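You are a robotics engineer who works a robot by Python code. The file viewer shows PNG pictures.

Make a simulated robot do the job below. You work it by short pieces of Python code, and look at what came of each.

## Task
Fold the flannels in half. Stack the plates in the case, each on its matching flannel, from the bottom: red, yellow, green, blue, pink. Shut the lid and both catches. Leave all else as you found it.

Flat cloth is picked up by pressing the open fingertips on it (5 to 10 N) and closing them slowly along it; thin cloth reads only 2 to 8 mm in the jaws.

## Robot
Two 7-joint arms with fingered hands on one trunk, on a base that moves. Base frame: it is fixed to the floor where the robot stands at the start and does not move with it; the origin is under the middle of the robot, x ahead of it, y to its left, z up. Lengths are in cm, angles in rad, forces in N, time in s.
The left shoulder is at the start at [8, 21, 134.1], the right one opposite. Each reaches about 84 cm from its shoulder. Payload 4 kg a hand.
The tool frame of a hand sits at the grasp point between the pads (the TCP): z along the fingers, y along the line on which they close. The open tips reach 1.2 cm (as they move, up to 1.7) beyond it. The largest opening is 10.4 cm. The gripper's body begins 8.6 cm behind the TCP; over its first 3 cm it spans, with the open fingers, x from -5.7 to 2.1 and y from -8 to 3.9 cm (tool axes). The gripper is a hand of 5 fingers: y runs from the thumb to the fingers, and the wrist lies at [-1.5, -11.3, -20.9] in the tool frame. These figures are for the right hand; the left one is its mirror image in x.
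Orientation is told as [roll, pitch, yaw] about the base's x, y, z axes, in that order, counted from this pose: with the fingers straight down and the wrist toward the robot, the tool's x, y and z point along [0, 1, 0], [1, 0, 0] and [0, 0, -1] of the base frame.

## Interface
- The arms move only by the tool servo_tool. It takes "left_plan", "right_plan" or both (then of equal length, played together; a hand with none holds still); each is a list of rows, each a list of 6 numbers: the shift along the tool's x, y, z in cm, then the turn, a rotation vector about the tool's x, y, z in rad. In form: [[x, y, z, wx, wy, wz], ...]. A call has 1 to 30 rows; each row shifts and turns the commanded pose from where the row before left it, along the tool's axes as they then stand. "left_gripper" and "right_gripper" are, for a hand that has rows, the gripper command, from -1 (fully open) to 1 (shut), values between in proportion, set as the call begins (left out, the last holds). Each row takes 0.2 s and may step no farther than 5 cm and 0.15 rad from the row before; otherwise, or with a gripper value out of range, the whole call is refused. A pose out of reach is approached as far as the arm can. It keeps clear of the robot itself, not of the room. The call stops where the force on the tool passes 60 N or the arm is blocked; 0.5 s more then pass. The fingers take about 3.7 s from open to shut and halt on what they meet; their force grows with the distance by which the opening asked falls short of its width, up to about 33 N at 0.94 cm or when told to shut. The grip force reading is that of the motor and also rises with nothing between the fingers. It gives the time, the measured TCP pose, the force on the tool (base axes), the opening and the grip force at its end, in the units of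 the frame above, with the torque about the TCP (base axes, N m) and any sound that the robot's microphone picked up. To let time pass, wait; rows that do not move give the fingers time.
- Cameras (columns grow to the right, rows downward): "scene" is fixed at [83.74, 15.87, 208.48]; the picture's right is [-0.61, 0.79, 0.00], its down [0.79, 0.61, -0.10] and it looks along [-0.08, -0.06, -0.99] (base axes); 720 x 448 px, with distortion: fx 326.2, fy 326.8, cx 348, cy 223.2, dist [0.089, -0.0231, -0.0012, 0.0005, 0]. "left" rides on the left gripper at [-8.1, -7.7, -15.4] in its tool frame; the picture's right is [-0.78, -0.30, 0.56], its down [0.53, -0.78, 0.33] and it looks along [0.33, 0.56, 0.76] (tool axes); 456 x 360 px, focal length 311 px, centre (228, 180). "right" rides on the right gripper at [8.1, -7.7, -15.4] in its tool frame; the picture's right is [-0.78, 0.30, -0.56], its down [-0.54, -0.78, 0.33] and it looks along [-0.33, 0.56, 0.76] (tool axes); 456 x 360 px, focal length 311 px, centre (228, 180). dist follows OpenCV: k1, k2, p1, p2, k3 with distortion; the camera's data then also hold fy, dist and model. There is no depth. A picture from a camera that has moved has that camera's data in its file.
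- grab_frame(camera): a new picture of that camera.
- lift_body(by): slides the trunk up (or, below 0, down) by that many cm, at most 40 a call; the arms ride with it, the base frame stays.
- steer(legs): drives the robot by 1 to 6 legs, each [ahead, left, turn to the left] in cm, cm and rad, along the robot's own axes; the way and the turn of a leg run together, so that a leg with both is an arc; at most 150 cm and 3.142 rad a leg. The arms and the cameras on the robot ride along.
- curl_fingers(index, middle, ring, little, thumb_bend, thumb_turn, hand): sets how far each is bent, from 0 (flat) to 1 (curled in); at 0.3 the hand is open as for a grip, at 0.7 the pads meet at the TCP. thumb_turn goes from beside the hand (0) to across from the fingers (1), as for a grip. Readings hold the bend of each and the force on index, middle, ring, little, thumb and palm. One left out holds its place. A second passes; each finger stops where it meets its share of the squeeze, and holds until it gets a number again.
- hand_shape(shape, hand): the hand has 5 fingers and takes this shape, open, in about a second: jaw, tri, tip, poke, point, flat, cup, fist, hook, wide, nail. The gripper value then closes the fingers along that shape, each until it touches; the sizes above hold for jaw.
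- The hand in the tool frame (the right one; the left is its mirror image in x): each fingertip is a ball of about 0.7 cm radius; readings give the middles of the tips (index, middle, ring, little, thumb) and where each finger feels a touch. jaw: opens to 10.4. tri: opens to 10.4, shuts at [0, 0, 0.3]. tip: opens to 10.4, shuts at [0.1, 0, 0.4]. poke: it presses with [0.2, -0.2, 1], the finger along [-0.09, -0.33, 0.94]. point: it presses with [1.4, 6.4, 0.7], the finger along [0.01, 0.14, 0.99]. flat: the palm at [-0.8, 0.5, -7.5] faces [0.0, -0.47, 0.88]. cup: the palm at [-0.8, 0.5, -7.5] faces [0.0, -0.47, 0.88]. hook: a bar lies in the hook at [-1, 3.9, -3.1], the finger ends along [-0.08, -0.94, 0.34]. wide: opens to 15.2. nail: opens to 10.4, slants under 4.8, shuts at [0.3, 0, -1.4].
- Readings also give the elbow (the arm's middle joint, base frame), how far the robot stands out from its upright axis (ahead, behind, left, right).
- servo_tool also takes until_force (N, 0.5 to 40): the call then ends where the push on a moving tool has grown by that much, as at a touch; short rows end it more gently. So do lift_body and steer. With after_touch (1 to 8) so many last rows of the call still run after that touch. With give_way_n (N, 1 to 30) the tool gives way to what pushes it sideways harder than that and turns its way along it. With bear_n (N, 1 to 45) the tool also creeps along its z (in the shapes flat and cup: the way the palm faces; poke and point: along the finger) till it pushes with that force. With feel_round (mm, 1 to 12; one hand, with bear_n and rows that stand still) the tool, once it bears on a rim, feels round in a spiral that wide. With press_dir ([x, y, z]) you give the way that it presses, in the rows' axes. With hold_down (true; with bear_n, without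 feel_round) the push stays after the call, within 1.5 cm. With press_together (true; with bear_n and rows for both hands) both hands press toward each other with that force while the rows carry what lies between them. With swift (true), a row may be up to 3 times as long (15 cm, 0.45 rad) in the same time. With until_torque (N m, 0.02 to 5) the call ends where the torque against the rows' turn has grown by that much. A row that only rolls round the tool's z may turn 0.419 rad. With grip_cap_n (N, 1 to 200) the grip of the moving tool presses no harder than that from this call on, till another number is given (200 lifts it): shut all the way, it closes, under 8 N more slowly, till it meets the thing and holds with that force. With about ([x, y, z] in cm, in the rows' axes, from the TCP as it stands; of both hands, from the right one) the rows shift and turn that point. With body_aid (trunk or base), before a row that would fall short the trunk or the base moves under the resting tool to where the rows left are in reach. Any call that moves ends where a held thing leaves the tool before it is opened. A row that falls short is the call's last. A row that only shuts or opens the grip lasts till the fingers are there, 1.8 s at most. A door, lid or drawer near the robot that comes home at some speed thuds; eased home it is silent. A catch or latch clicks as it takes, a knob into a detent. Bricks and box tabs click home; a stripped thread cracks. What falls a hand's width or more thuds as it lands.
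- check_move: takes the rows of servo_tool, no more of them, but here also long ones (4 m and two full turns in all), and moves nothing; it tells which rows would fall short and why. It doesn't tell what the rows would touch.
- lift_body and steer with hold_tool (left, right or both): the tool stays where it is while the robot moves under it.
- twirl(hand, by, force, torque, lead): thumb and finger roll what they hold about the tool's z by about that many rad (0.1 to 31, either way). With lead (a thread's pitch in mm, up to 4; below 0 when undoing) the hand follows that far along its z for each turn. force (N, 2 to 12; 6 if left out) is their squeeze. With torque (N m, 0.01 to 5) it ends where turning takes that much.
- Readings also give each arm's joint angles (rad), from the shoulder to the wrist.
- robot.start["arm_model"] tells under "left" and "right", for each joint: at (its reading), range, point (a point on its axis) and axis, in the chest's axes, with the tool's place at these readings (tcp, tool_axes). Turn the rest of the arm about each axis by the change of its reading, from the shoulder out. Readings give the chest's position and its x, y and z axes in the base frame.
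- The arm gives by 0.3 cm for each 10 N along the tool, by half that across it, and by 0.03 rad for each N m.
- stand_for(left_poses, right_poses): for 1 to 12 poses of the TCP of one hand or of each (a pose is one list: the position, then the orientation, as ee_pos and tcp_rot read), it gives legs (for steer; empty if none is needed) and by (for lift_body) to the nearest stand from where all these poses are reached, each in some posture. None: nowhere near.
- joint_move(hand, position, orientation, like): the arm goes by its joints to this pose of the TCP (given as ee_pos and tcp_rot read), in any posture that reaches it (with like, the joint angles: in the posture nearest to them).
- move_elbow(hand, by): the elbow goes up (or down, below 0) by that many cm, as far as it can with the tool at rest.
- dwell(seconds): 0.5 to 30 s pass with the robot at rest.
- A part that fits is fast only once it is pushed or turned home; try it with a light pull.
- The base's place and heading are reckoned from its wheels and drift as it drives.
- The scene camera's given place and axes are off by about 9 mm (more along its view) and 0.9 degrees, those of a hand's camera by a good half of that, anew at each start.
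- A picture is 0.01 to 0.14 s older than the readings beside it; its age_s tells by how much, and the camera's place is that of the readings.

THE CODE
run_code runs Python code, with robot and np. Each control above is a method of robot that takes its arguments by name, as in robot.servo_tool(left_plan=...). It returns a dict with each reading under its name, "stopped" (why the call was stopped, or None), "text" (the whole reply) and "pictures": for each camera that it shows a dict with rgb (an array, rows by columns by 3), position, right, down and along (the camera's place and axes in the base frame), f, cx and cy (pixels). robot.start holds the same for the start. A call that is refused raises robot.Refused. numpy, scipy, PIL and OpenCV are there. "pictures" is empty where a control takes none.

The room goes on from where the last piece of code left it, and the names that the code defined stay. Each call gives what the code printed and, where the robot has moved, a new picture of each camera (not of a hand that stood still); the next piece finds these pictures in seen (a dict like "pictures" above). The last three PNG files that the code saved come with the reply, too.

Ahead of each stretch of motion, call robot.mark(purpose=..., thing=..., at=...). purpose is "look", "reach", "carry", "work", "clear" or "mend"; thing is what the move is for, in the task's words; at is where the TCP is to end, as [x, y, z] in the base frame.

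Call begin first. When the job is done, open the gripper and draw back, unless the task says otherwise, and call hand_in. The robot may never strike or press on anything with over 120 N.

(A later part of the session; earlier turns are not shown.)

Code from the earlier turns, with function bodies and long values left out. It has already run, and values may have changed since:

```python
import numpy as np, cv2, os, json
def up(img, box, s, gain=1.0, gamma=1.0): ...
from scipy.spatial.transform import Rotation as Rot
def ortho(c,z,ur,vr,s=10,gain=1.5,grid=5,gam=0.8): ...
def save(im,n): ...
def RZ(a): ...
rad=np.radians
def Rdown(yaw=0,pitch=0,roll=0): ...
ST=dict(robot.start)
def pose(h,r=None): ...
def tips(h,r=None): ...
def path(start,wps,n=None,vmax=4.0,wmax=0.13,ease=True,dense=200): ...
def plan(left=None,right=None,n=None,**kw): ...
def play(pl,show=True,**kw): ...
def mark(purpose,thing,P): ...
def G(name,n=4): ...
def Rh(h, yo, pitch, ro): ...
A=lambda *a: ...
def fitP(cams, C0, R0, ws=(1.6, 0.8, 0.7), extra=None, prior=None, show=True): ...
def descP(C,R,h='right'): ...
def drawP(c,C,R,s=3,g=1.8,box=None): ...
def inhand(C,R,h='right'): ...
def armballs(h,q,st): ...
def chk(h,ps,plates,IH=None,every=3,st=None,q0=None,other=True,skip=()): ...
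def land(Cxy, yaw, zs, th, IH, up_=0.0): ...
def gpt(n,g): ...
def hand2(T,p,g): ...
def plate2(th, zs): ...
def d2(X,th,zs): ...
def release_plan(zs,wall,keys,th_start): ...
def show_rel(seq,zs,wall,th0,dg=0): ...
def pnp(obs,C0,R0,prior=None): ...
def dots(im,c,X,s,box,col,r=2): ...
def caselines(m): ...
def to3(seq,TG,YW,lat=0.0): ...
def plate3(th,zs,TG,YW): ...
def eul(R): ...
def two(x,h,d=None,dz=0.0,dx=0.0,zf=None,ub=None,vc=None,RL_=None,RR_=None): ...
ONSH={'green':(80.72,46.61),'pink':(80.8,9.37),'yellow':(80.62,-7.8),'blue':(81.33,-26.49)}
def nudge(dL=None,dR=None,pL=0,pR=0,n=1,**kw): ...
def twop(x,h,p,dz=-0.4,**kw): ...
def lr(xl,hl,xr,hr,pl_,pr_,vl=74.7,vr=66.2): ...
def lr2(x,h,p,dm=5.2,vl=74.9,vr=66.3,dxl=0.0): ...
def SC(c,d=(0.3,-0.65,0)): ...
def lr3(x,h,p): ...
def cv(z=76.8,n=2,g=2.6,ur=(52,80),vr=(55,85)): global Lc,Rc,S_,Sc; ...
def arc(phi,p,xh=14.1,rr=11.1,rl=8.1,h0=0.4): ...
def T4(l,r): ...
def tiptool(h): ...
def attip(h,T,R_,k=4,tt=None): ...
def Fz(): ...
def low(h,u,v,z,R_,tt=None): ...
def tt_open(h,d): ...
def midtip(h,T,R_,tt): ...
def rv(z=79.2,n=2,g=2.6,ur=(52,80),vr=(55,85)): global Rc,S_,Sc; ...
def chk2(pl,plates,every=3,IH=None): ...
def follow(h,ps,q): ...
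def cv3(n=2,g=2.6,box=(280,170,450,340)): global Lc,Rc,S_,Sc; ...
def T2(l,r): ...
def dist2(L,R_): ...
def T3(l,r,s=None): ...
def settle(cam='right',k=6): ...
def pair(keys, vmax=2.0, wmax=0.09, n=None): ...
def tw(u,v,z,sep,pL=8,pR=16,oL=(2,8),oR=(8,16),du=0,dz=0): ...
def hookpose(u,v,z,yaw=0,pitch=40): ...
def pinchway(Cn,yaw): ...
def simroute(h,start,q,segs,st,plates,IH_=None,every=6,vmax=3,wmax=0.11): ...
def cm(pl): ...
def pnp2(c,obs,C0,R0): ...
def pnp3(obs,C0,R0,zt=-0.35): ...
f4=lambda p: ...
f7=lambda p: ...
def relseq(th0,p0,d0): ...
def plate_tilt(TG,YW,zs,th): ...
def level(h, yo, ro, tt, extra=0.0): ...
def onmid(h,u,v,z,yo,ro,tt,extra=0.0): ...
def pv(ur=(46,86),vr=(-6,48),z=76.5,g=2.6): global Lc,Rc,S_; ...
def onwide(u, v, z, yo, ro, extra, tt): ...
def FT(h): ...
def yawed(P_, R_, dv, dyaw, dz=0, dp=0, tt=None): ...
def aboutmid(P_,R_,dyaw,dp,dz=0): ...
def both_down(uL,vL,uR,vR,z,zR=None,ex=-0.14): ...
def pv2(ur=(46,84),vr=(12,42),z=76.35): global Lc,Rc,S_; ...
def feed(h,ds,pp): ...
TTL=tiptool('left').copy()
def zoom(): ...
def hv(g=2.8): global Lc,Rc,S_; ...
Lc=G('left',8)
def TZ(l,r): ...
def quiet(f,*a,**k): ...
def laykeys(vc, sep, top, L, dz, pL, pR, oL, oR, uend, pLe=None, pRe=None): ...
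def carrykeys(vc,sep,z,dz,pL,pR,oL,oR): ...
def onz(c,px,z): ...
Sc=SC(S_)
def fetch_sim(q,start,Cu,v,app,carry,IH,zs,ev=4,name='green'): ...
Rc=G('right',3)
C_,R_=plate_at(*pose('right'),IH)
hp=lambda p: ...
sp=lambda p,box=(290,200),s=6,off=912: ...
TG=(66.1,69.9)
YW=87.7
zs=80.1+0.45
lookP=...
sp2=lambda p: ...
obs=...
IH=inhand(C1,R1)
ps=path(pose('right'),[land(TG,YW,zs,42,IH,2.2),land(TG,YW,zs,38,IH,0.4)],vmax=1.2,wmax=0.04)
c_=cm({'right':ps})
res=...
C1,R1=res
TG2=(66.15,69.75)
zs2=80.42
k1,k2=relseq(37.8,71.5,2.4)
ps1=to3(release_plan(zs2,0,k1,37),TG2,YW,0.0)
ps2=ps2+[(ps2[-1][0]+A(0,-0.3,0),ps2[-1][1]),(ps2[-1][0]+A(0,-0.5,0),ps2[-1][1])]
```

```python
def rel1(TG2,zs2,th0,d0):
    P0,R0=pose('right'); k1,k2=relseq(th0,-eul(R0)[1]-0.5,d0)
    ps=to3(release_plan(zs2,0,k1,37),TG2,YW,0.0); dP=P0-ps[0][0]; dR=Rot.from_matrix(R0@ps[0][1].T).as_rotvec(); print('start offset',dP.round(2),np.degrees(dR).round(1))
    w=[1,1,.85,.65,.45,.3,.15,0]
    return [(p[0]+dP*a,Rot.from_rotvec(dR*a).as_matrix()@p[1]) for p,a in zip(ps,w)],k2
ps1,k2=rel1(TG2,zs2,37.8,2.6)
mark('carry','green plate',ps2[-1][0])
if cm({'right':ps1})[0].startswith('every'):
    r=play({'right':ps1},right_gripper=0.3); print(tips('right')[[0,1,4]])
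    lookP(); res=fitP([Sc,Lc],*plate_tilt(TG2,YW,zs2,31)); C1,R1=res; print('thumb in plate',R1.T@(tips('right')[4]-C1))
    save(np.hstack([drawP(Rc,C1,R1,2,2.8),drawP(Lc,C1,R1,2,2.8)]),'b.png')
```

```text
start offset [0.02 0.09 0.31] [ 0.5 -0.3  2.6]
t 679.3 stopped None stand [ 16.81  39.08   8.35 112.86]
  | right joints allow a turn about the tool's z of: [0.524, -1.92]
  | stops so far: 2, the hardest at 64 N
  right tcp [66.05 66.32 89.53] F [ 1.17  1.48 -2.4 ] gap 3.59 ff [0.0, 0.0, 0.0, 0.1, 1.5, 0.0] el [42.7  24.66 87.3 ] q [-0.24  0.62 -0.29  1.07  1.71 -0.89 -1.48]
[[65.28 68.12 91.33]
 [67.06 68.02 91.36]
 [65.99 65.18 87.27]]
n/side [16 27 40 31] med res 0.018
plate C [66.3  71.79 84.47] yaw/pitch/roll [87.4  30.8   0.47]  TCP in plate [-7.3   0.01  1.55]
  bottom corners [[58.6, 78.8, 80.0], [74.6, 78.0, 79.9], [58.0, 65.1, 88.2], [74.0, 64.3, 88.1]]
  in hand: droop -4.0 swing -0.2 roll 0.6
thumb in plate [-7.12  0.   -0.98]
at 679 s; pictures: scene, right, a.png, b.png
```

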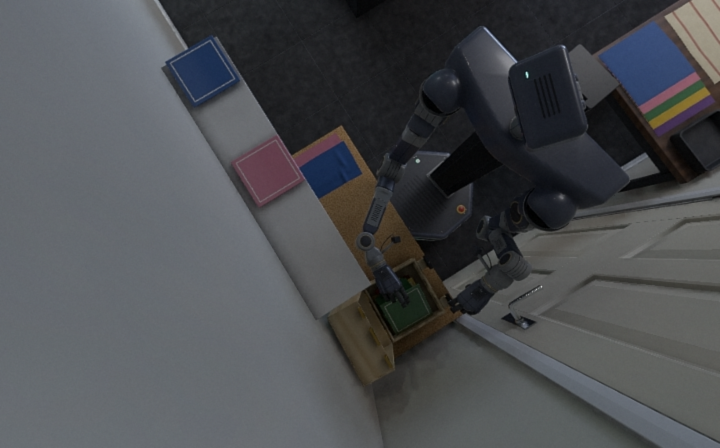

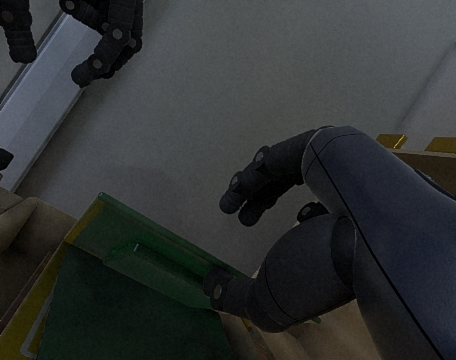

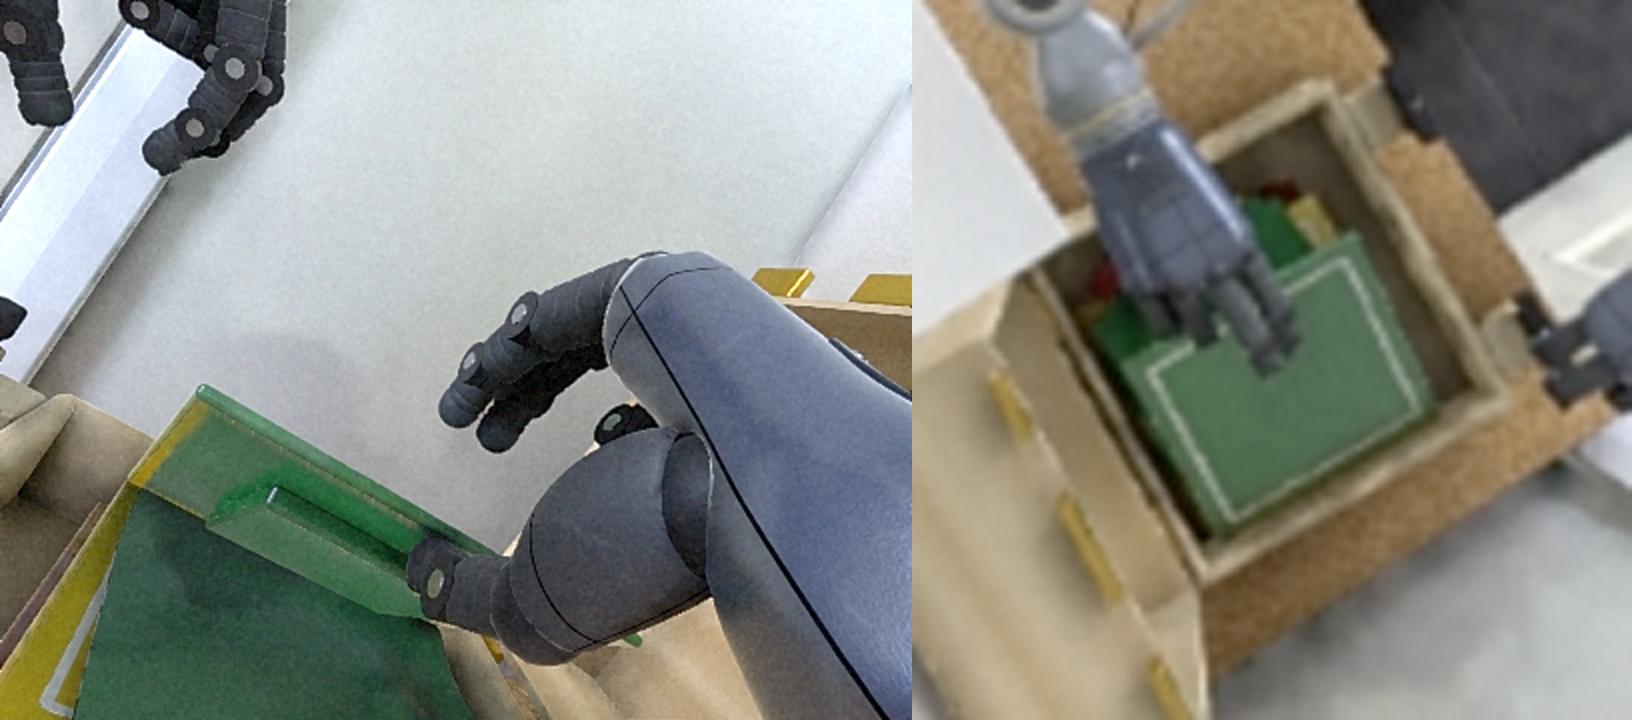

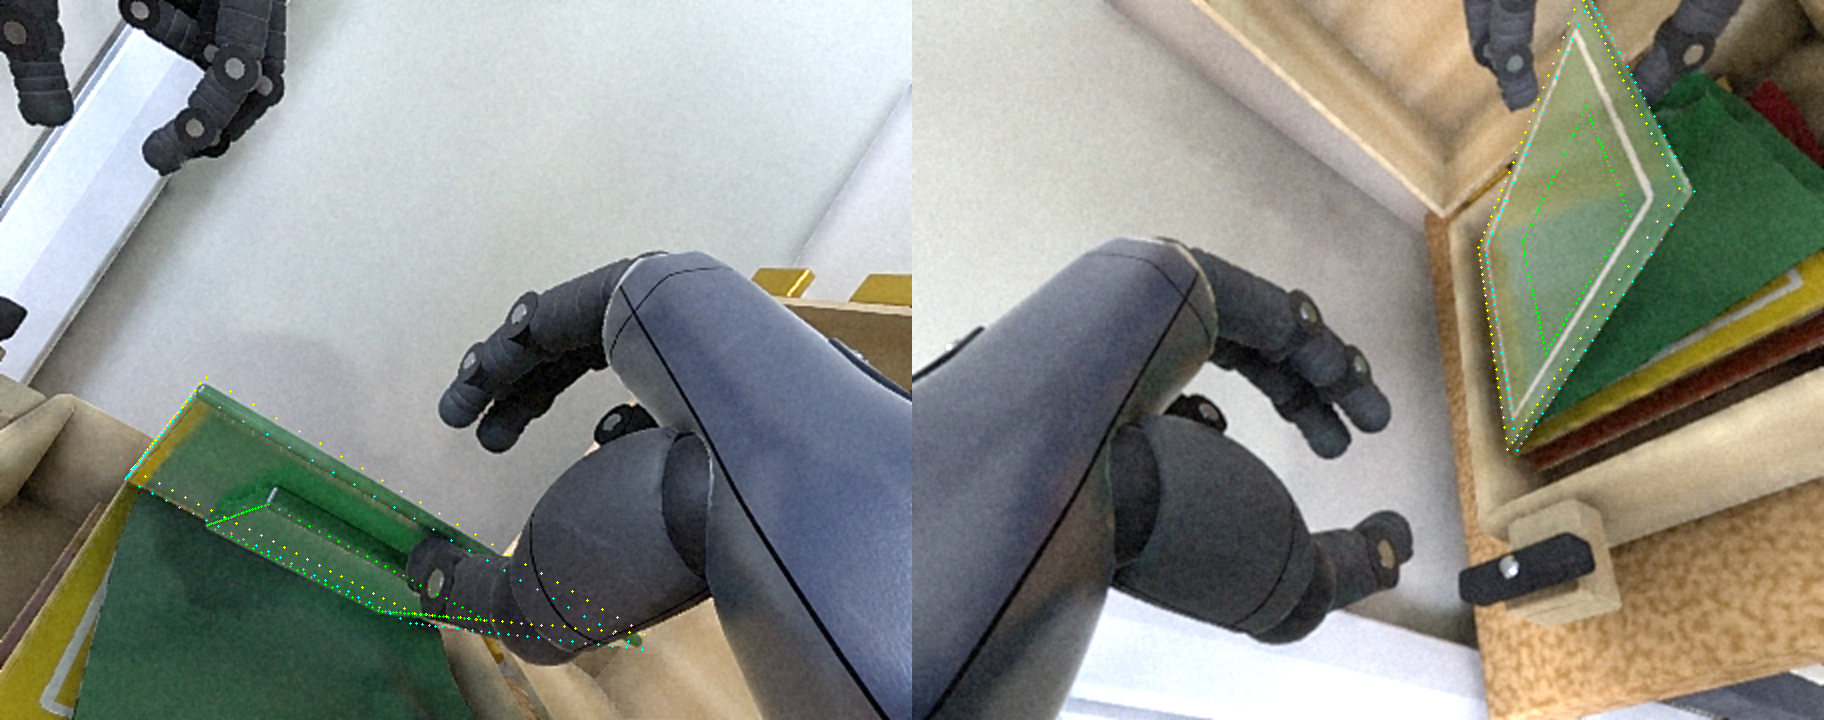

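```python
def rel2(C1,R1,zs_):
    E=C1+R1@A(8,0,-0.5); yw=Rot.from_matrix(R1).as_euler('ZYX',degrees=True)[0]; TGm=(E-RZ(rad(yw))@A(8,0,0))[:2]
    d0=8+(R1.T@(tips('right')[4]-C1))[0]; print('TG',TGm,'yaw',yw,'d0',d0)
    k=np.array([(31,55,5.05,d0,.72),(27.5,48,6.1,min(1.9,d0+0.35),.75),(21.5,37,7.8,1.15,.9),(13,24,8.8,.55,1),(7,15,8.8,.1,.85),(3.5,12,8.8,-.3,.5),(2,11,8.8,-.75,.12)])
    rows=np.array([0,2,5,9,12,14.5,17]); kk=[tuple(a) for a in np.array([np.interp(np.arange(0,18),rows,k[:,j]) for j in range(5)]).T]
    ps=to3(release_plan(zs_,0,kk,31),TGm,YW,0.15); dP=pose('right')[0]-ps[0][0]; print('start offset',dP.round(2))
    ps=[(p[0]+dP*max(0,1-i/6),p[1]) for i,p in enumerate(ps)][1:]
    return ps+[(ps[-1][0]+A(0,-0.3,0),ps[-1][1]),(ps[-1][0]+A(0,-0.5,0),ps[-1][1])]
ps2=rel2(C1,R1,80.3)
for p in ps2[::3]+ps2[-1:]: print(p[0].round(2),eul(p[1]))
if cm({'right':ps2})[0].startswith('every'):
    r=play({'right':ps2},right_gripper=-0.4); print(tips('right')[[0,1,4]])
    lookP(); res=fitP([Sc,Lc],A(66.3,71,81.6),RZ(rad(YW))); C1,R1=res; print('thumb in plate',R1.T@(tips('right')[4]-C1))
    save(np.hstack([drawP(Rc,C1,R1,2,2.8),drawP(Lc,C1,R1,2,2.8)]),'b.png')
```

```text
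TG [66.23 70.41] yaw 87.40060643192939 d0 0.8775029850786549
start offset [ 0.14 -0.   -0.27]
[66.04 66.57 89.18] [ 88 -51   0]
[65.99 67.11 87.96] [ 88 -41   0]
[65.95 67.18 86.25] [ 88 -30   0]
[65.94 67.01 84.18] [ 88 -21   0]
[65.93 66.63 82.81] [ 88 -14   0]
[65.91 66.15 82.44] [ 88 -11   0]
[65.9  65.47 82.43] [ 88 -11   0]
[65.9  65.47 82.43] [ 88 -11   0]
t 684.1 stopped None stand [ 16.81  39.08   8.35 112.87]
  | right joints allow a turn about the tool's z of: [2.443, -0.698]
  | stops so far: 2, the hardest at 64 N
  right tcp [65.86 65.46 82.35] F [-0.1   1.45 -0.2 ] gap 7.43 ff [0.0, 0.0, 0.0, 0.0, 0.0, 0.0] el [49.56 26.56 93.5 ] q [-0.23  0.92 -0.65  0.98  1.02 -1.08 -0.69]
[[65.29 69.8  82.82]
 [66.95 69.72 82.75]
 [65.62 61.23 81.19]]
n/side [43 28 42 32] med res 0.023
plate C [66.05 71.08 81.45] yaw/pitch/roll [86.92  0.29  0.69]  TCP in plate [-5.63 -0.1   0.87]
  bottom corners [[58.5, 79.5, 81.0], [74.5, 78.6, 80.8], [57.6, 63.5, 81.1], [73.6, 62.7, 80.9]]
  in hand: droop -78.8 swing -0.8 roll 0.8
thumb in plate [-9.86 -0.11 -0.31]
at 684 s; pictures: scene, right, a.png, b.png
```

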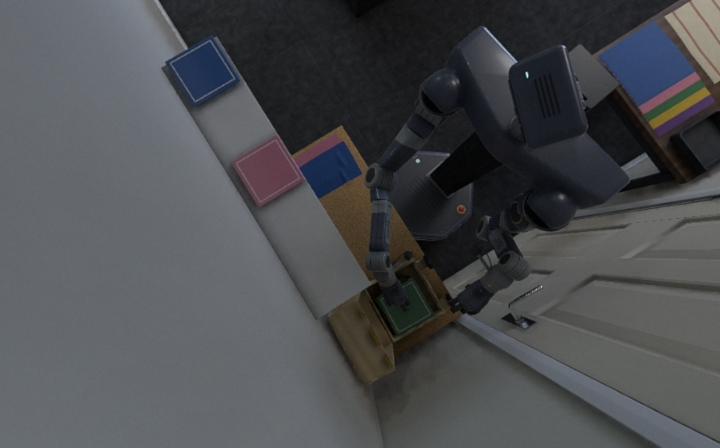

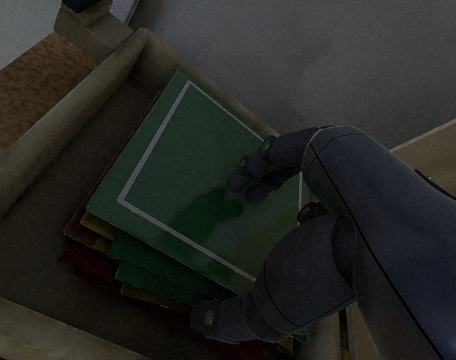

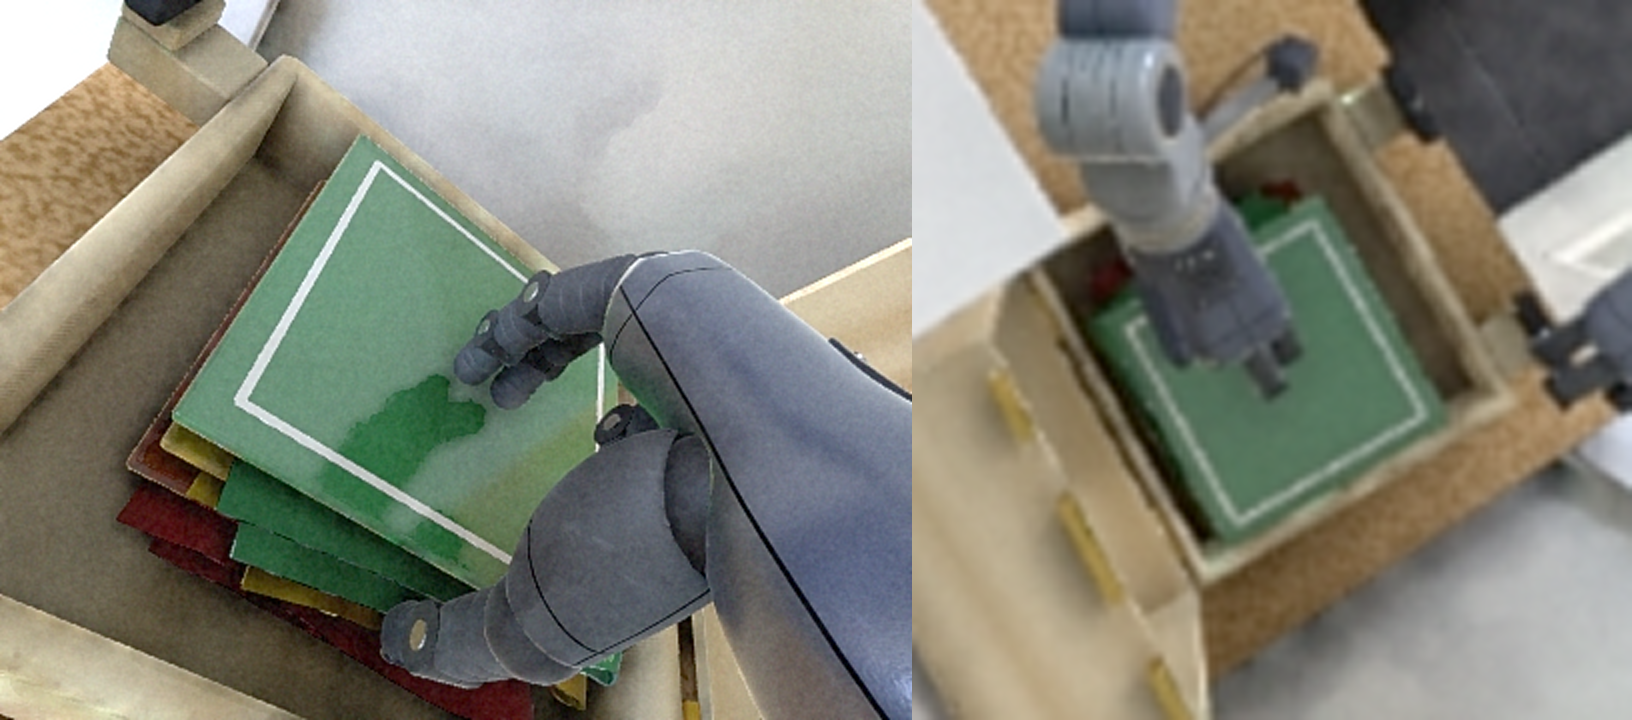

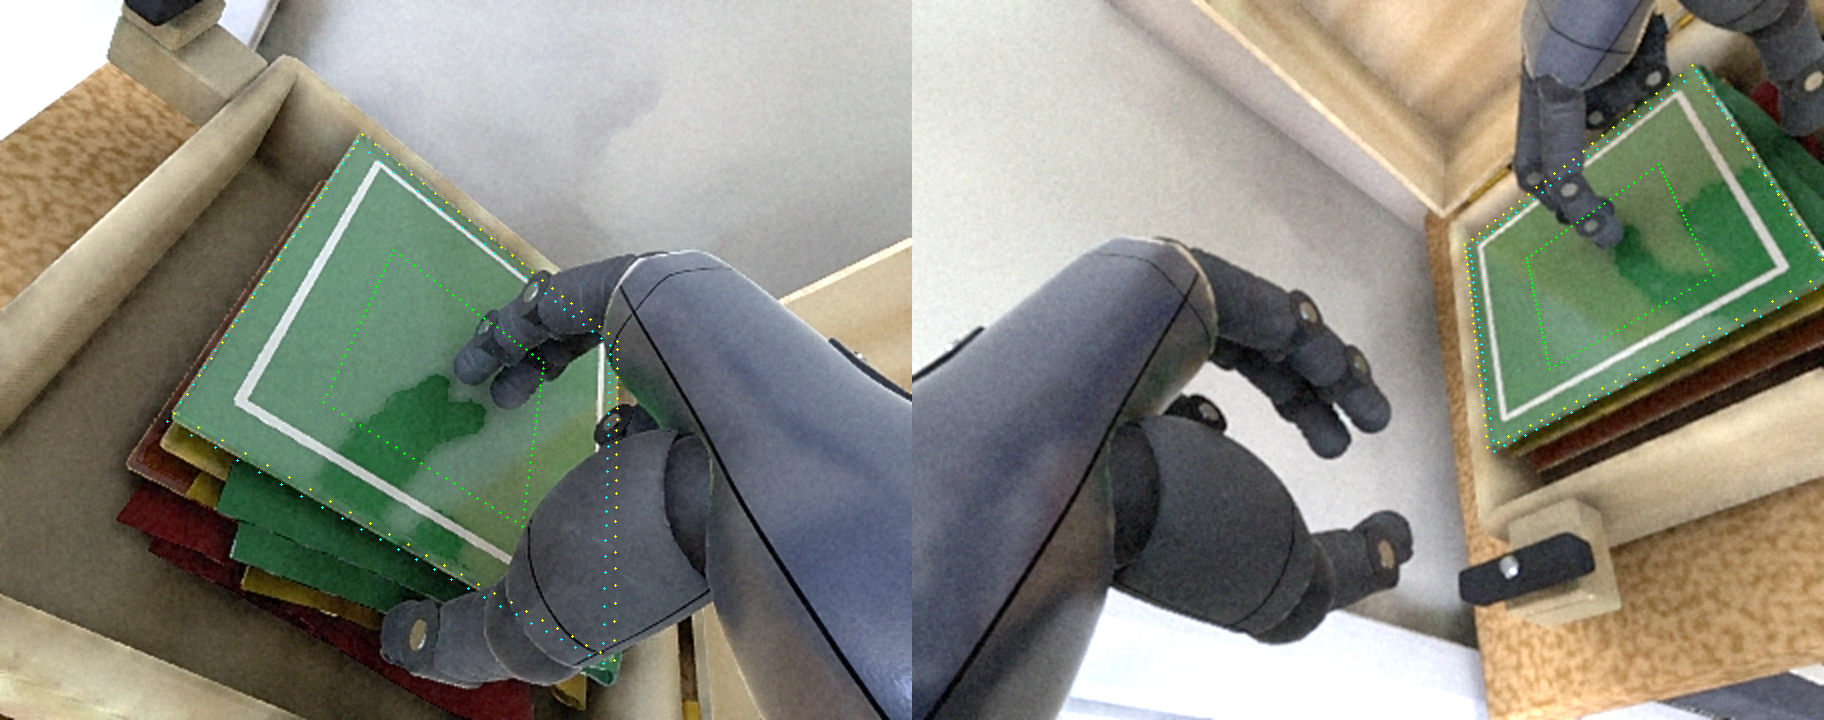

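```python
PR,RR=pose('right'); mark('clear','green plate',A(64.5,58,92))
r=play({'right':path((PR,RR),[(PR+A(0,0,4.5),RR)],vmax=2.3,ease=False)},show=False)
S_=G('scene',6); save(ortho(S_,76.5,(46,76),(-6,30),24,2.4),'a.png')
aL=onmid('left',65.4,16.1,80.5,10,12,TTL,-0.05)
wL=[(A(55,68,95),Rh('left',-2,16,-6)),(A(61,48,93),Rh('left',6,10,6)),(A(64.5,26,86),Rh('left',10,4,12)),aL]
wR=[(A(64.5,56,92),Rdown(70,18)),(A(63,36,92),Rdown(35,16,5)),(A(63.5,14,88),Rh('right',12,8,12)),(A(64.5,1.5,83),Rh('right',10,4,12))]
pl=plan(left=wL,right=wR,vmax=4,wmax=0.12); print(len(pl['left'])); print(chk2(pl,ONSH,2)); print(cm(pl))
```

```text
19
 0  l [51.6 75.1 93.4] q[ 0.9  0.2 -0.4  2.4  0.3 -1.7 -0.3] 4.6 lever#4 r [65.7 64.4 87.7] q[-0.2  1.  -0.6  1.1  1.  -1.2 -0.6] 2.0 shelf#2 | apart 12.0
 2  l [54.4 69.4 94.9] q[ 0.7  0.4 -0.5  2.4  0.3 -1.8 -0.1] 9.1 k1#11 r [64.8 58.8 91.4] q[-0.   0.8 -0.6  1.5  0.8 -1.2 -0.3] 5.3 shelf#2 | apart 8.7
 4  l [57.1 62.3 94.8] q[ 0.5  0.4 -0.6  2.3  0.2 -1.8  0.2] 7.9 k1#11 r [64.  51.4 92. ] q[ 0.1  0.6 -0.6  1.8  0.7 -1.3 -0.2] 7.3 table#18 | apart 6.9
 6  l [59.3 55.1 94. ] q[ 0.3  0.5 -0.7  2.2  0.2 -1.8  0.4] 8.5 k1#11 r [63.3 43.6 92. ] q[ 0.3  0.5 -0.6  2.   0.6 -1.4 -0.1] 7.7 table#18 | apart 5.4
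 8  l [61.  47.9 93. ] q[ 0.2  0.6 -0.7  2.1  0.2 -1.7  0.5] 8.7 k1#20 r [63.  35.7 92. ] q[ 0.5  0.4 -0.5  2.2  0.5 -1.6 -0.1] 9.6 table#18 | apart 4.4
10  l [62.4 40.6 91.3] q[-0.   0.7 -0.7  1.9  0.1 -1.7  0.7] 6.2 k1#18 r [63.1 27.9 91.3] q[ 0.6  0.3 -0.4  2.2  0.6 -1.6 -0.1] 10.6 shelf#5 | apart 4.1
12  l [63.5 33.6 89. ] q[-0.2  0.7 -0.8  1.7  0.1 -1.5  0.8] 4.9 k1#18 r [63.3 20.3 89.6] q[ 0.8  0.3 -0.3  2.1  0.7 -1.7 -0.2] 11.4 table#11 | apart 4.0
14  l [64.4 26.6 86.2] q[-0.4  0.8 -0.8  1.5  0.1 -1.4  0.9] 4.4 k1#18 r [63.6 12.7 87.6] q[ 0.9  0.3 -0.2  2.   0.7 -1.7 -0.3] 9.6 table#11 | apart 4.3
16  l [65.2 19.8 83. ] q[-0.5  0.9 -0.8  1.2  0.1 -1.3  1. ] 5.4 table#8 r [64.1  5.4 84.8] q[ 1.   0.4 -0.2  1.8  0.7 -1.7 -0.5] 7.0 table#11 | apart 4.6
18  l [65.5 16.2 81. ] q[-0.7  1.  -0.7  1.   0.2 -1.2  1.1] 3.3 table#8 r [64.5  1.5 83. ] q[ 1.   0.5 -0.1  1.6  0.7 -1.7 -0.6] 5.3 table#11 | apart 4.6
1.9559133563071223
['every row is in reach', 'left fingertips at the last pose, as now bent (base frame): [[68.0, -9.1, 80.7], [68.9, -7.6, 80.3], [68.0, -3.8, 85.8], [68.4, -2.6, 86.2], [65.1, -6.4, 80.5]]', 'right fingertips at the last pose, as now bent (base frame): [[65.0, -20.8, 83.1], [64.7, -22.4, 82.8], [58.9, -24.2, 87.9], [58.6, -25.3, 88.2], [56.3, -20.0, 82.4]]']
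at 685 s; pictures: scene, right, a.png
```

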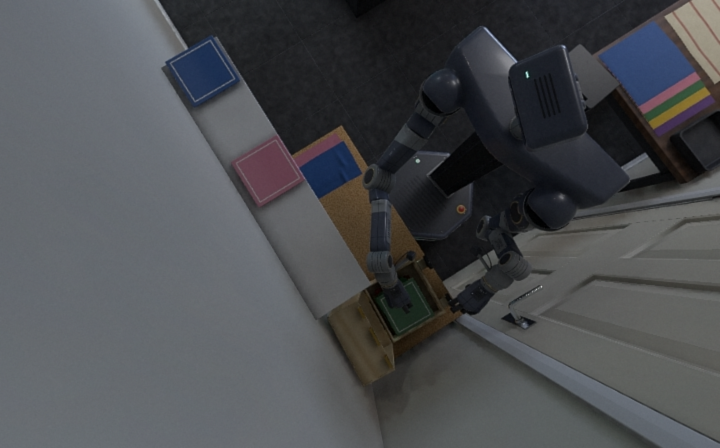

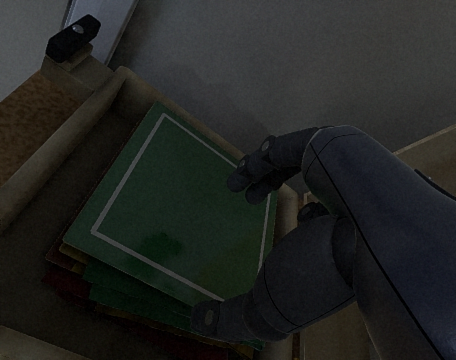

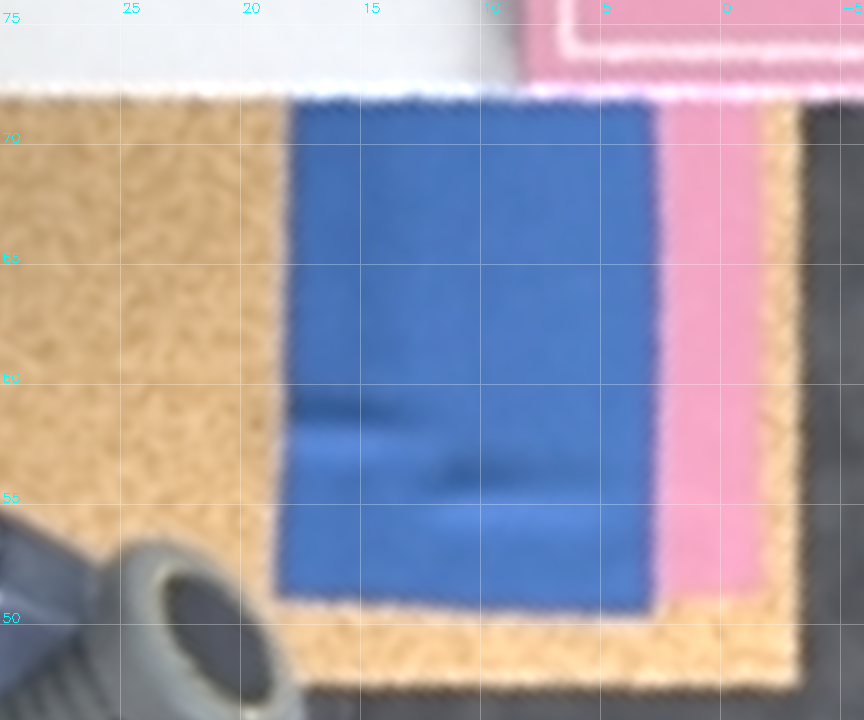

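```python
mark('reach','blue flannel',A(65.6,16.1,77.3))
r=play(pl,left_gripper=-0.4,right_gripper=0.1,grip_cap_n=200); print(tips('left')[[0,1,4]],tips('right')[[0,1,4]])
pv2(vr=(-5,25))
```

```text
t 689.9 stopped None stand [ 16.81  39.08   8.35 112.94]
  | left joints allow a turn about the tool's z of: [1.745, -0.873]
  | right joints allow a turn about the tool's z of: [2.094, -2.618]
  | stops so far: 2, the hardest at 64 N
  left tcp [65.77 16.41 80.82] F [ 0.9  -3.71  2.  ] gap 7.14 ff [0.0, 0.0, 0.0, 0.1, 0.0, 0.1] el [42.69 50.89 93.8 ] q [-0.64  0.93 -0.73  1.    0.13 -1.2   1.05]
  right tcp [64.65  1.51 83.06] F [-0.04  0.41  0.8 ] gap 4.6 ff [0.1, 0.0, 0.1, 0.0, 0.0, 0.0] el [35.03 10.52 85.1 ] q [ 1.01  0.45 -0.09  1.67  0.73 -1.74 -0.62]
[[69.83 14.69 80.84]
 [70.26 16.48 80.28]
 [61.31 17.13 80.45]] [[67.45  2.86 83.05]
 [67.75  1.3  82.63]
 [61.61  1.   82.58]]
at 690 s; pictures: scene, right, left, a.png, b.png
```

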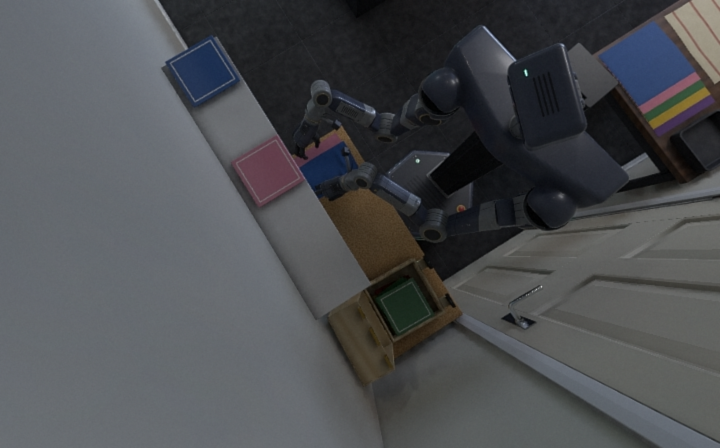

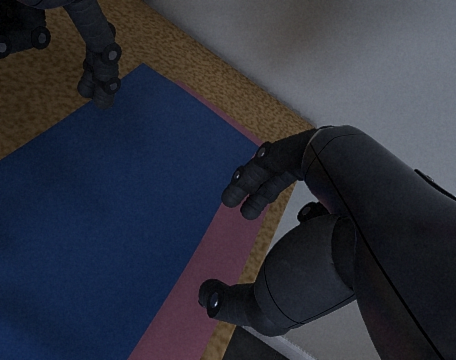

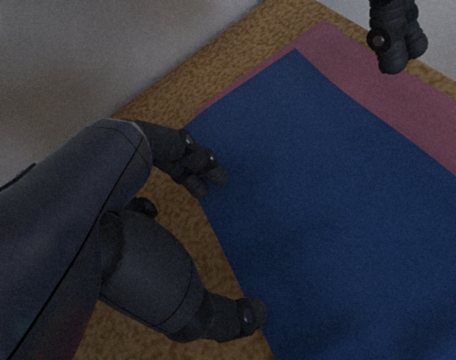

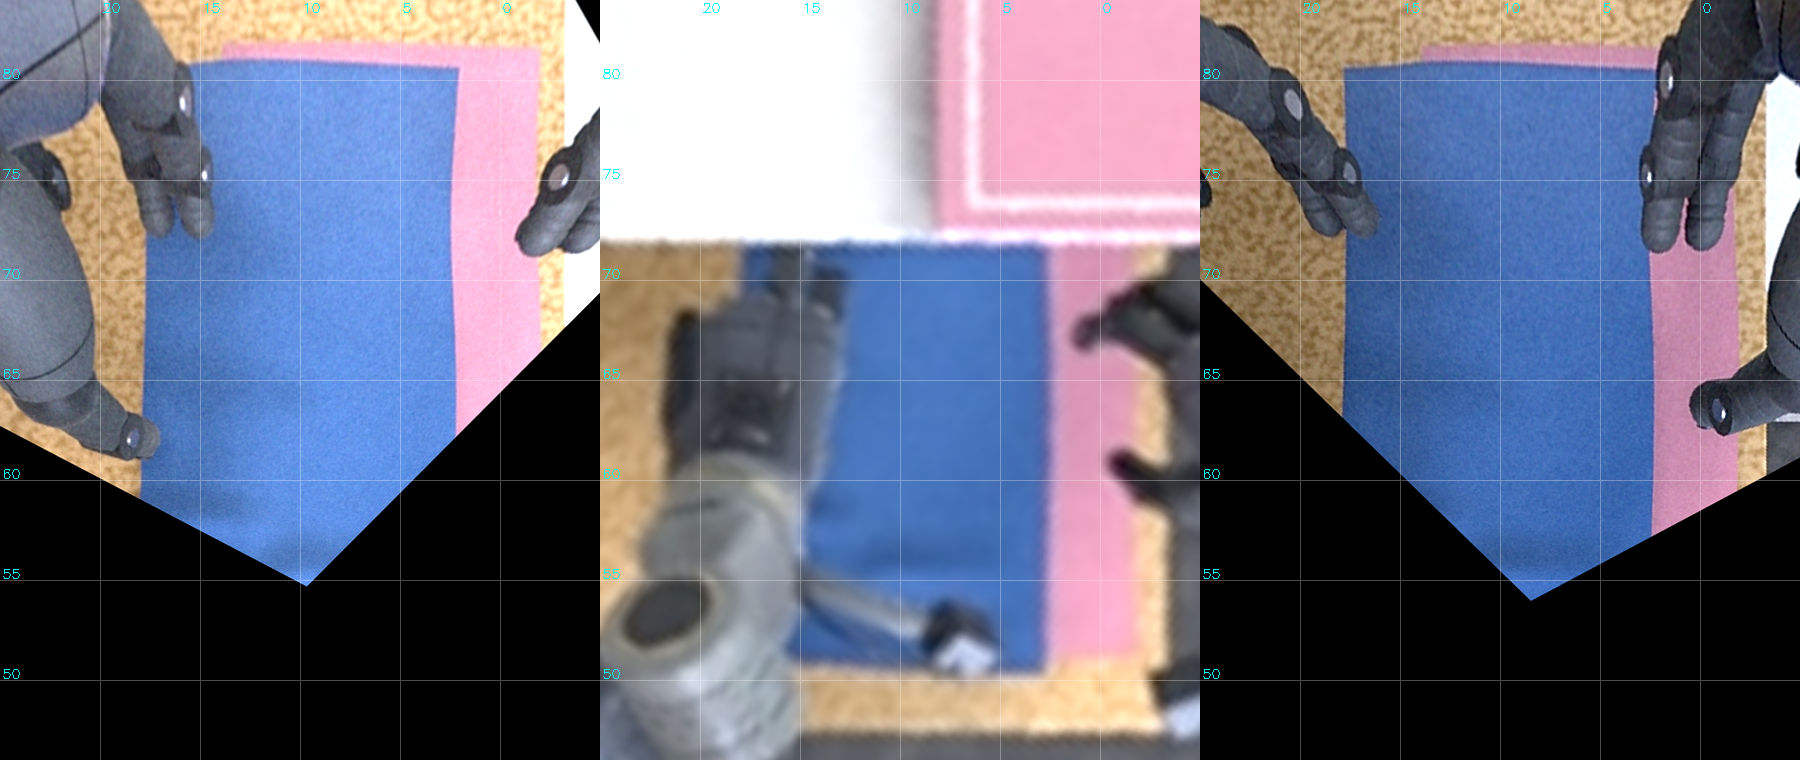

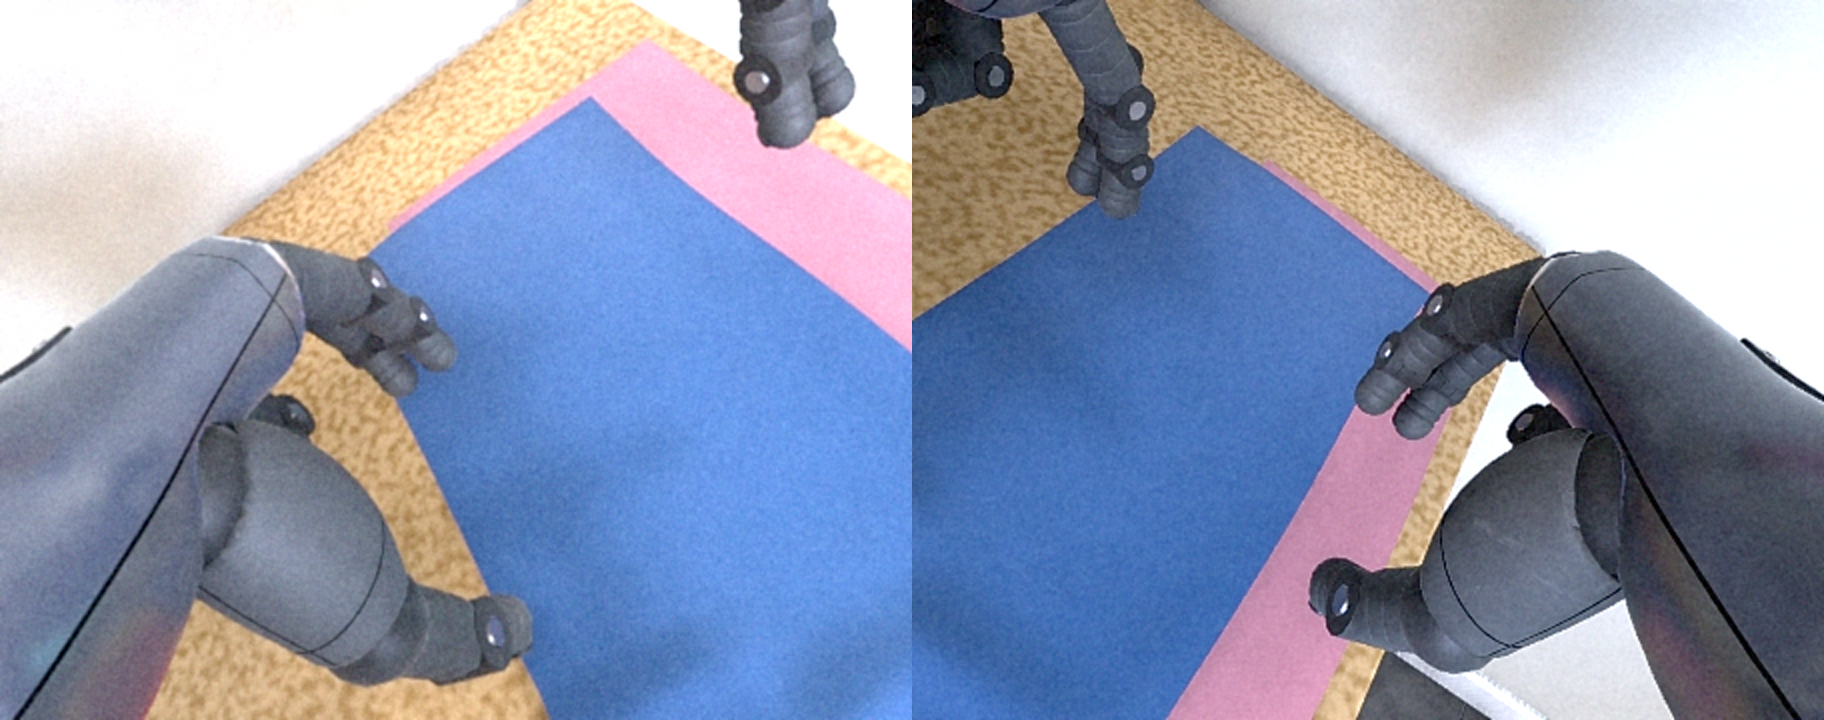

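```python
TTL=tiptool('left').copy()
a1=onmid('left',65.55,15.95,77.5,6,11,TTL,-0.03); a2=onmid('left',65.55,15.95,76.62,6,11,TTL,-0.03); print((a2[0]+TTL@a2[1].T)[[0,1,4]])
r=play(plan(left=[a1],vmax=1.2),show=False); fL0=FT('left')
r=play(plan(left=[a2],n=3),show=False); print(FT('left')-fL0,FT('left')); print(tips('left')[[0,1,4]])
```

```text
[[69.79 14.55 77.14]
 [70.12 16.37 76.62]
 [61.15 16.44 76.65]]
[ 0.81 -1.09  4.4   0.21  0.28  0.03] [ 2.54 -3.23  4.5   0.56  0.48  0.26]
[[69.82 14.58 77.43]
 [70.15 16.4  76.91]
 [61.18 16.48 76.91]]
at 692 s; pictures: scene, left
```

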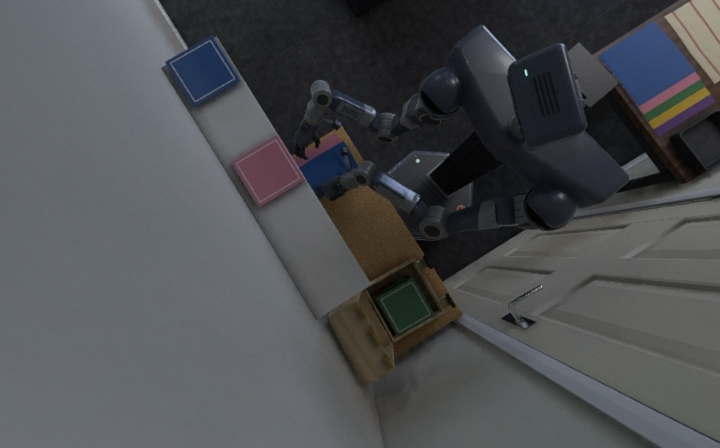

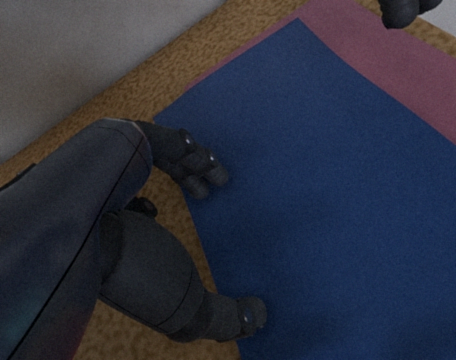

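```python
mark('work','blue flannel',A(65.55,16,77.2))
r=nudge(dL=(0,0,-0.14),pL=-0.7,n=1,show=False); print(FT('left')-fL0,tips('left')[[0,1,4],2])
r=play({'left':feed('left',[.0,.01,.02,.03,.04,.05],[0,.1,.1,.2,.2,.3])},left_gripper=0.15,grip_cap_n=14); print(FT('left')-fL0); print(tips('left')[[0,1,4]])
pv2(vr=(-5,25))
```

```text
[ 0.86 -0.33  7.6   0.19  0.43  0.  ] [77.33 76.8  76.93]
t 694.7 stopped None stand [ 16.82  39.08   8.35 112.95]
  | left joints allow a turn about the tool's z of: [1.745, -0.873]
  | stops so far: 2, the hardest at 64 N
  left tcp [65.83 16.05 77.31] F [ 4.38 -2.15  5.  ] gap 2.45 ff [0.0, 0.5, 0.1, 0.0, 0.0, 0.0] el [41.8  50.13 93.2 ] q [-0.69  0.9  -0.74  0.91  0.04 -1.14  1.17]
[ 2.66 -0.    4.9  -0.05 -0.15 -0.2 ]
[[67.04 14.95 77.21]
 [67.65 16.7  76.79]
 [63.72 16.21 77.  ]]
at 695 s; pictures: scene, left, a.png, b.png
```

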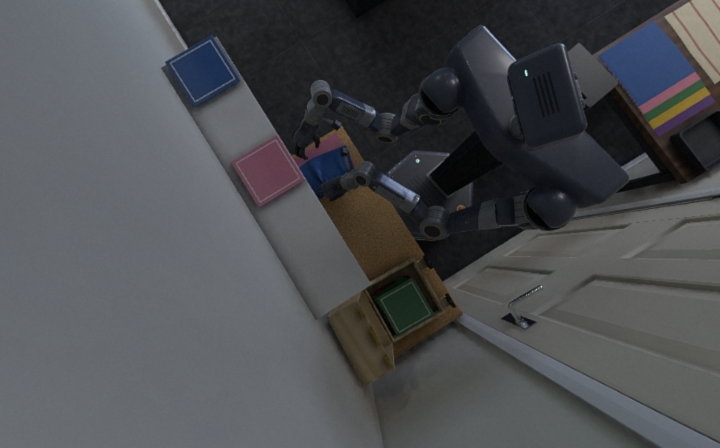

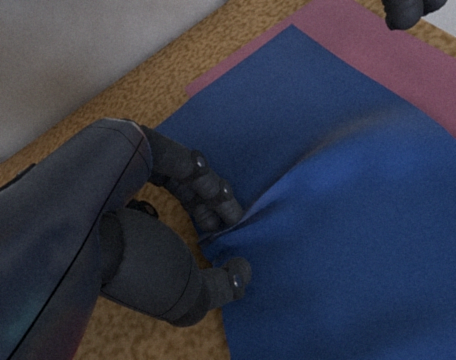

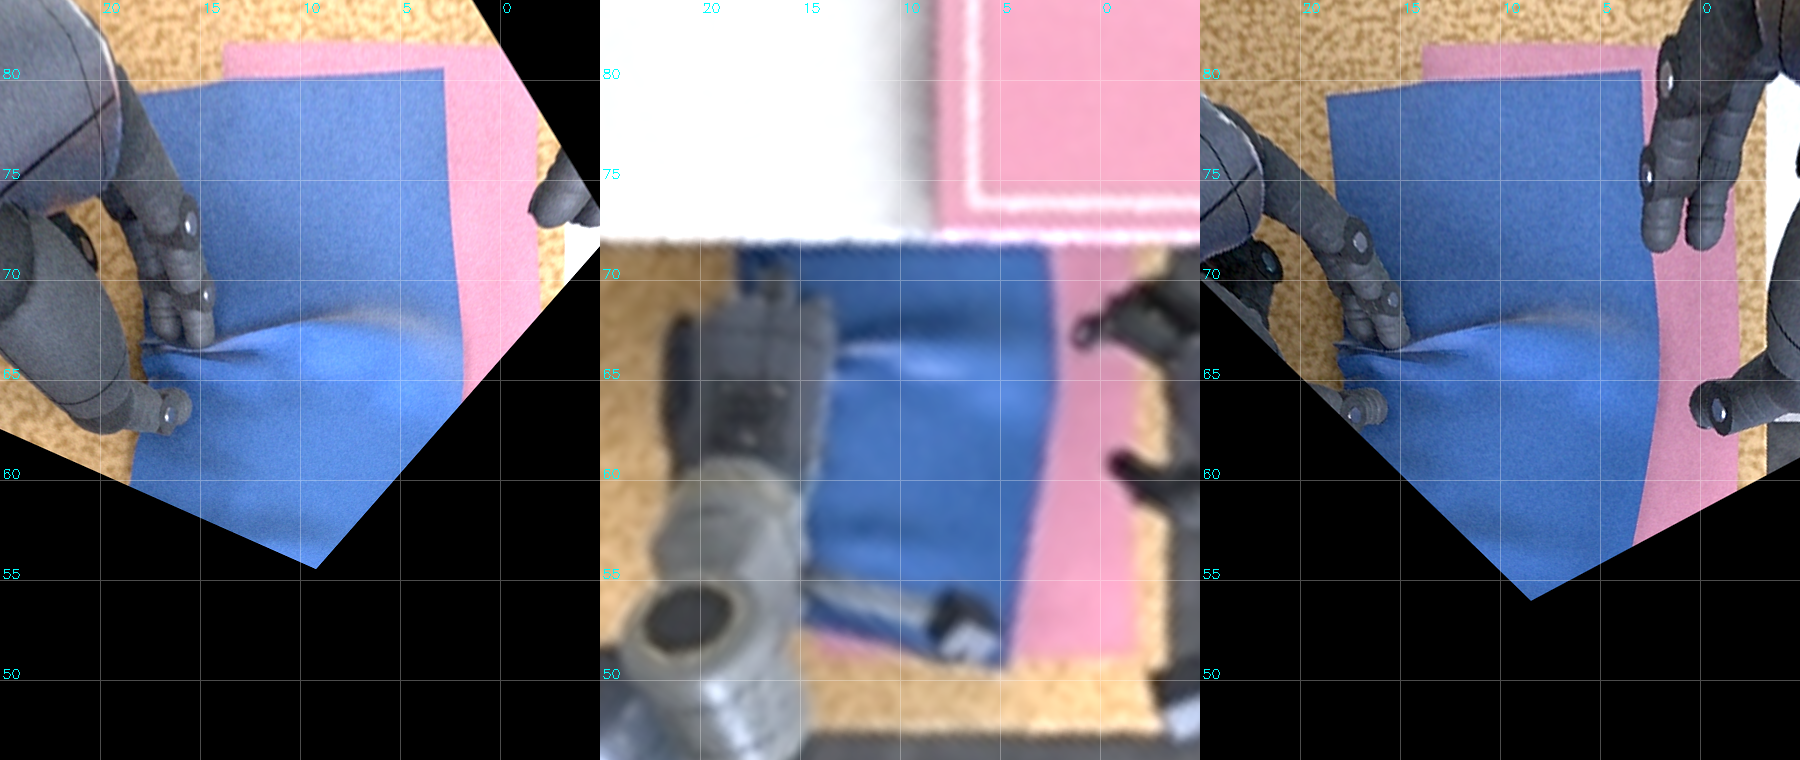

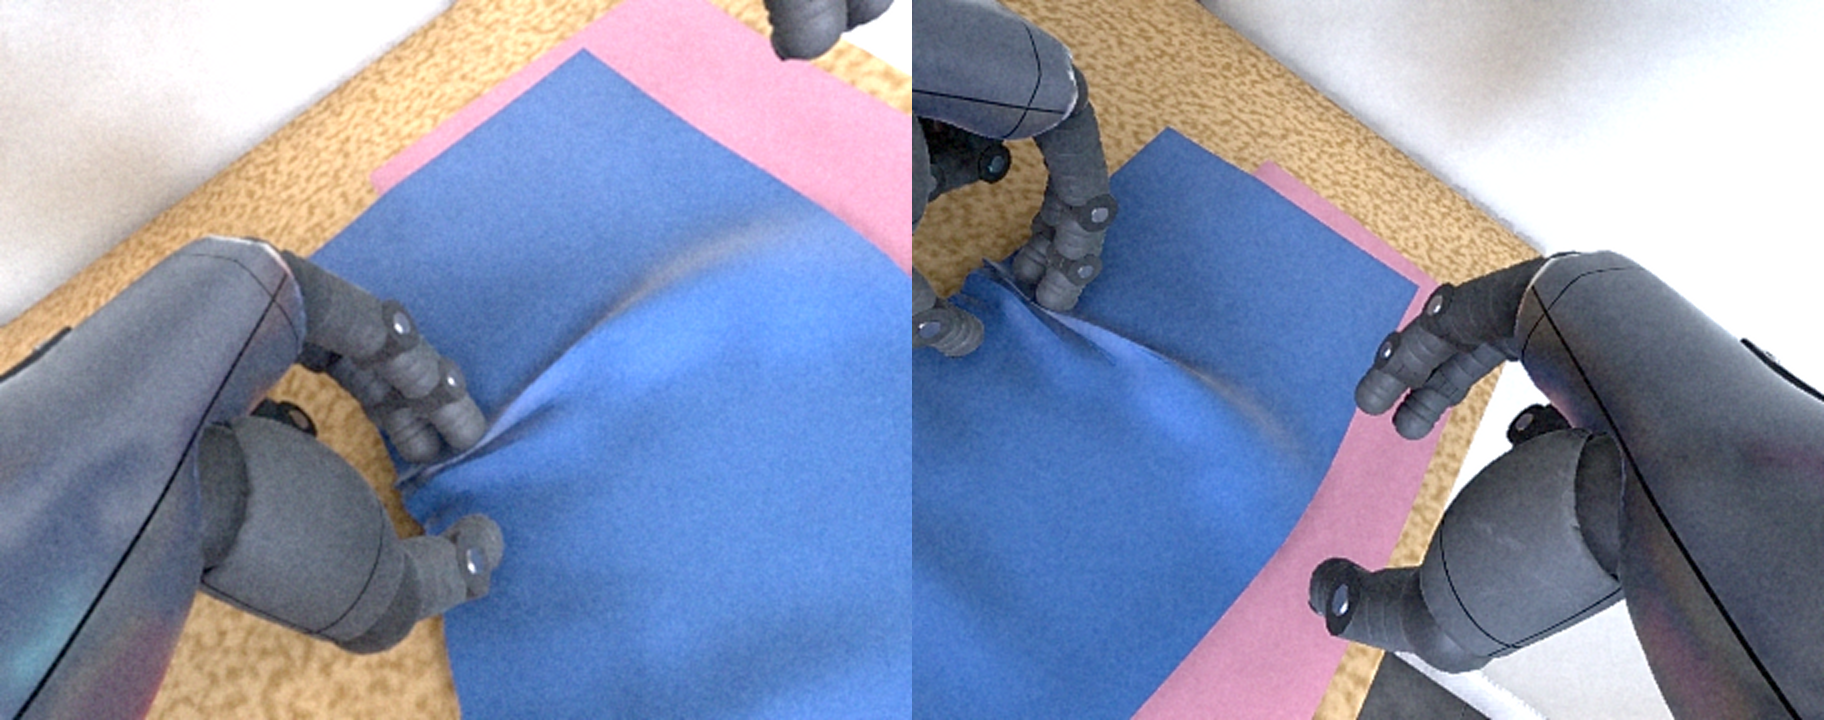

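```python
Rc=G('right',8);Lc=G('left',8)
save(np.hstack([up(Lc['rgb'],(170,180,300,310),6,3.4,0.75),up(Rc['rgb'],(0,85,130,215),6,4.2,0.75)]),'a.png')
print(ST['left_bend'],ST['left_finger_force'],tiptool('left')[[0,1,4]])
```

```text
[0.66, 0.62, 0.98, 0.99, 0.57, 1.0] 1.6 [[-0.91  1.31  0.34]
 [ 0.94  1.72  0.42]
 [-0.02 -2.13  0.23]]
at 695 s; pictures: a.png
```

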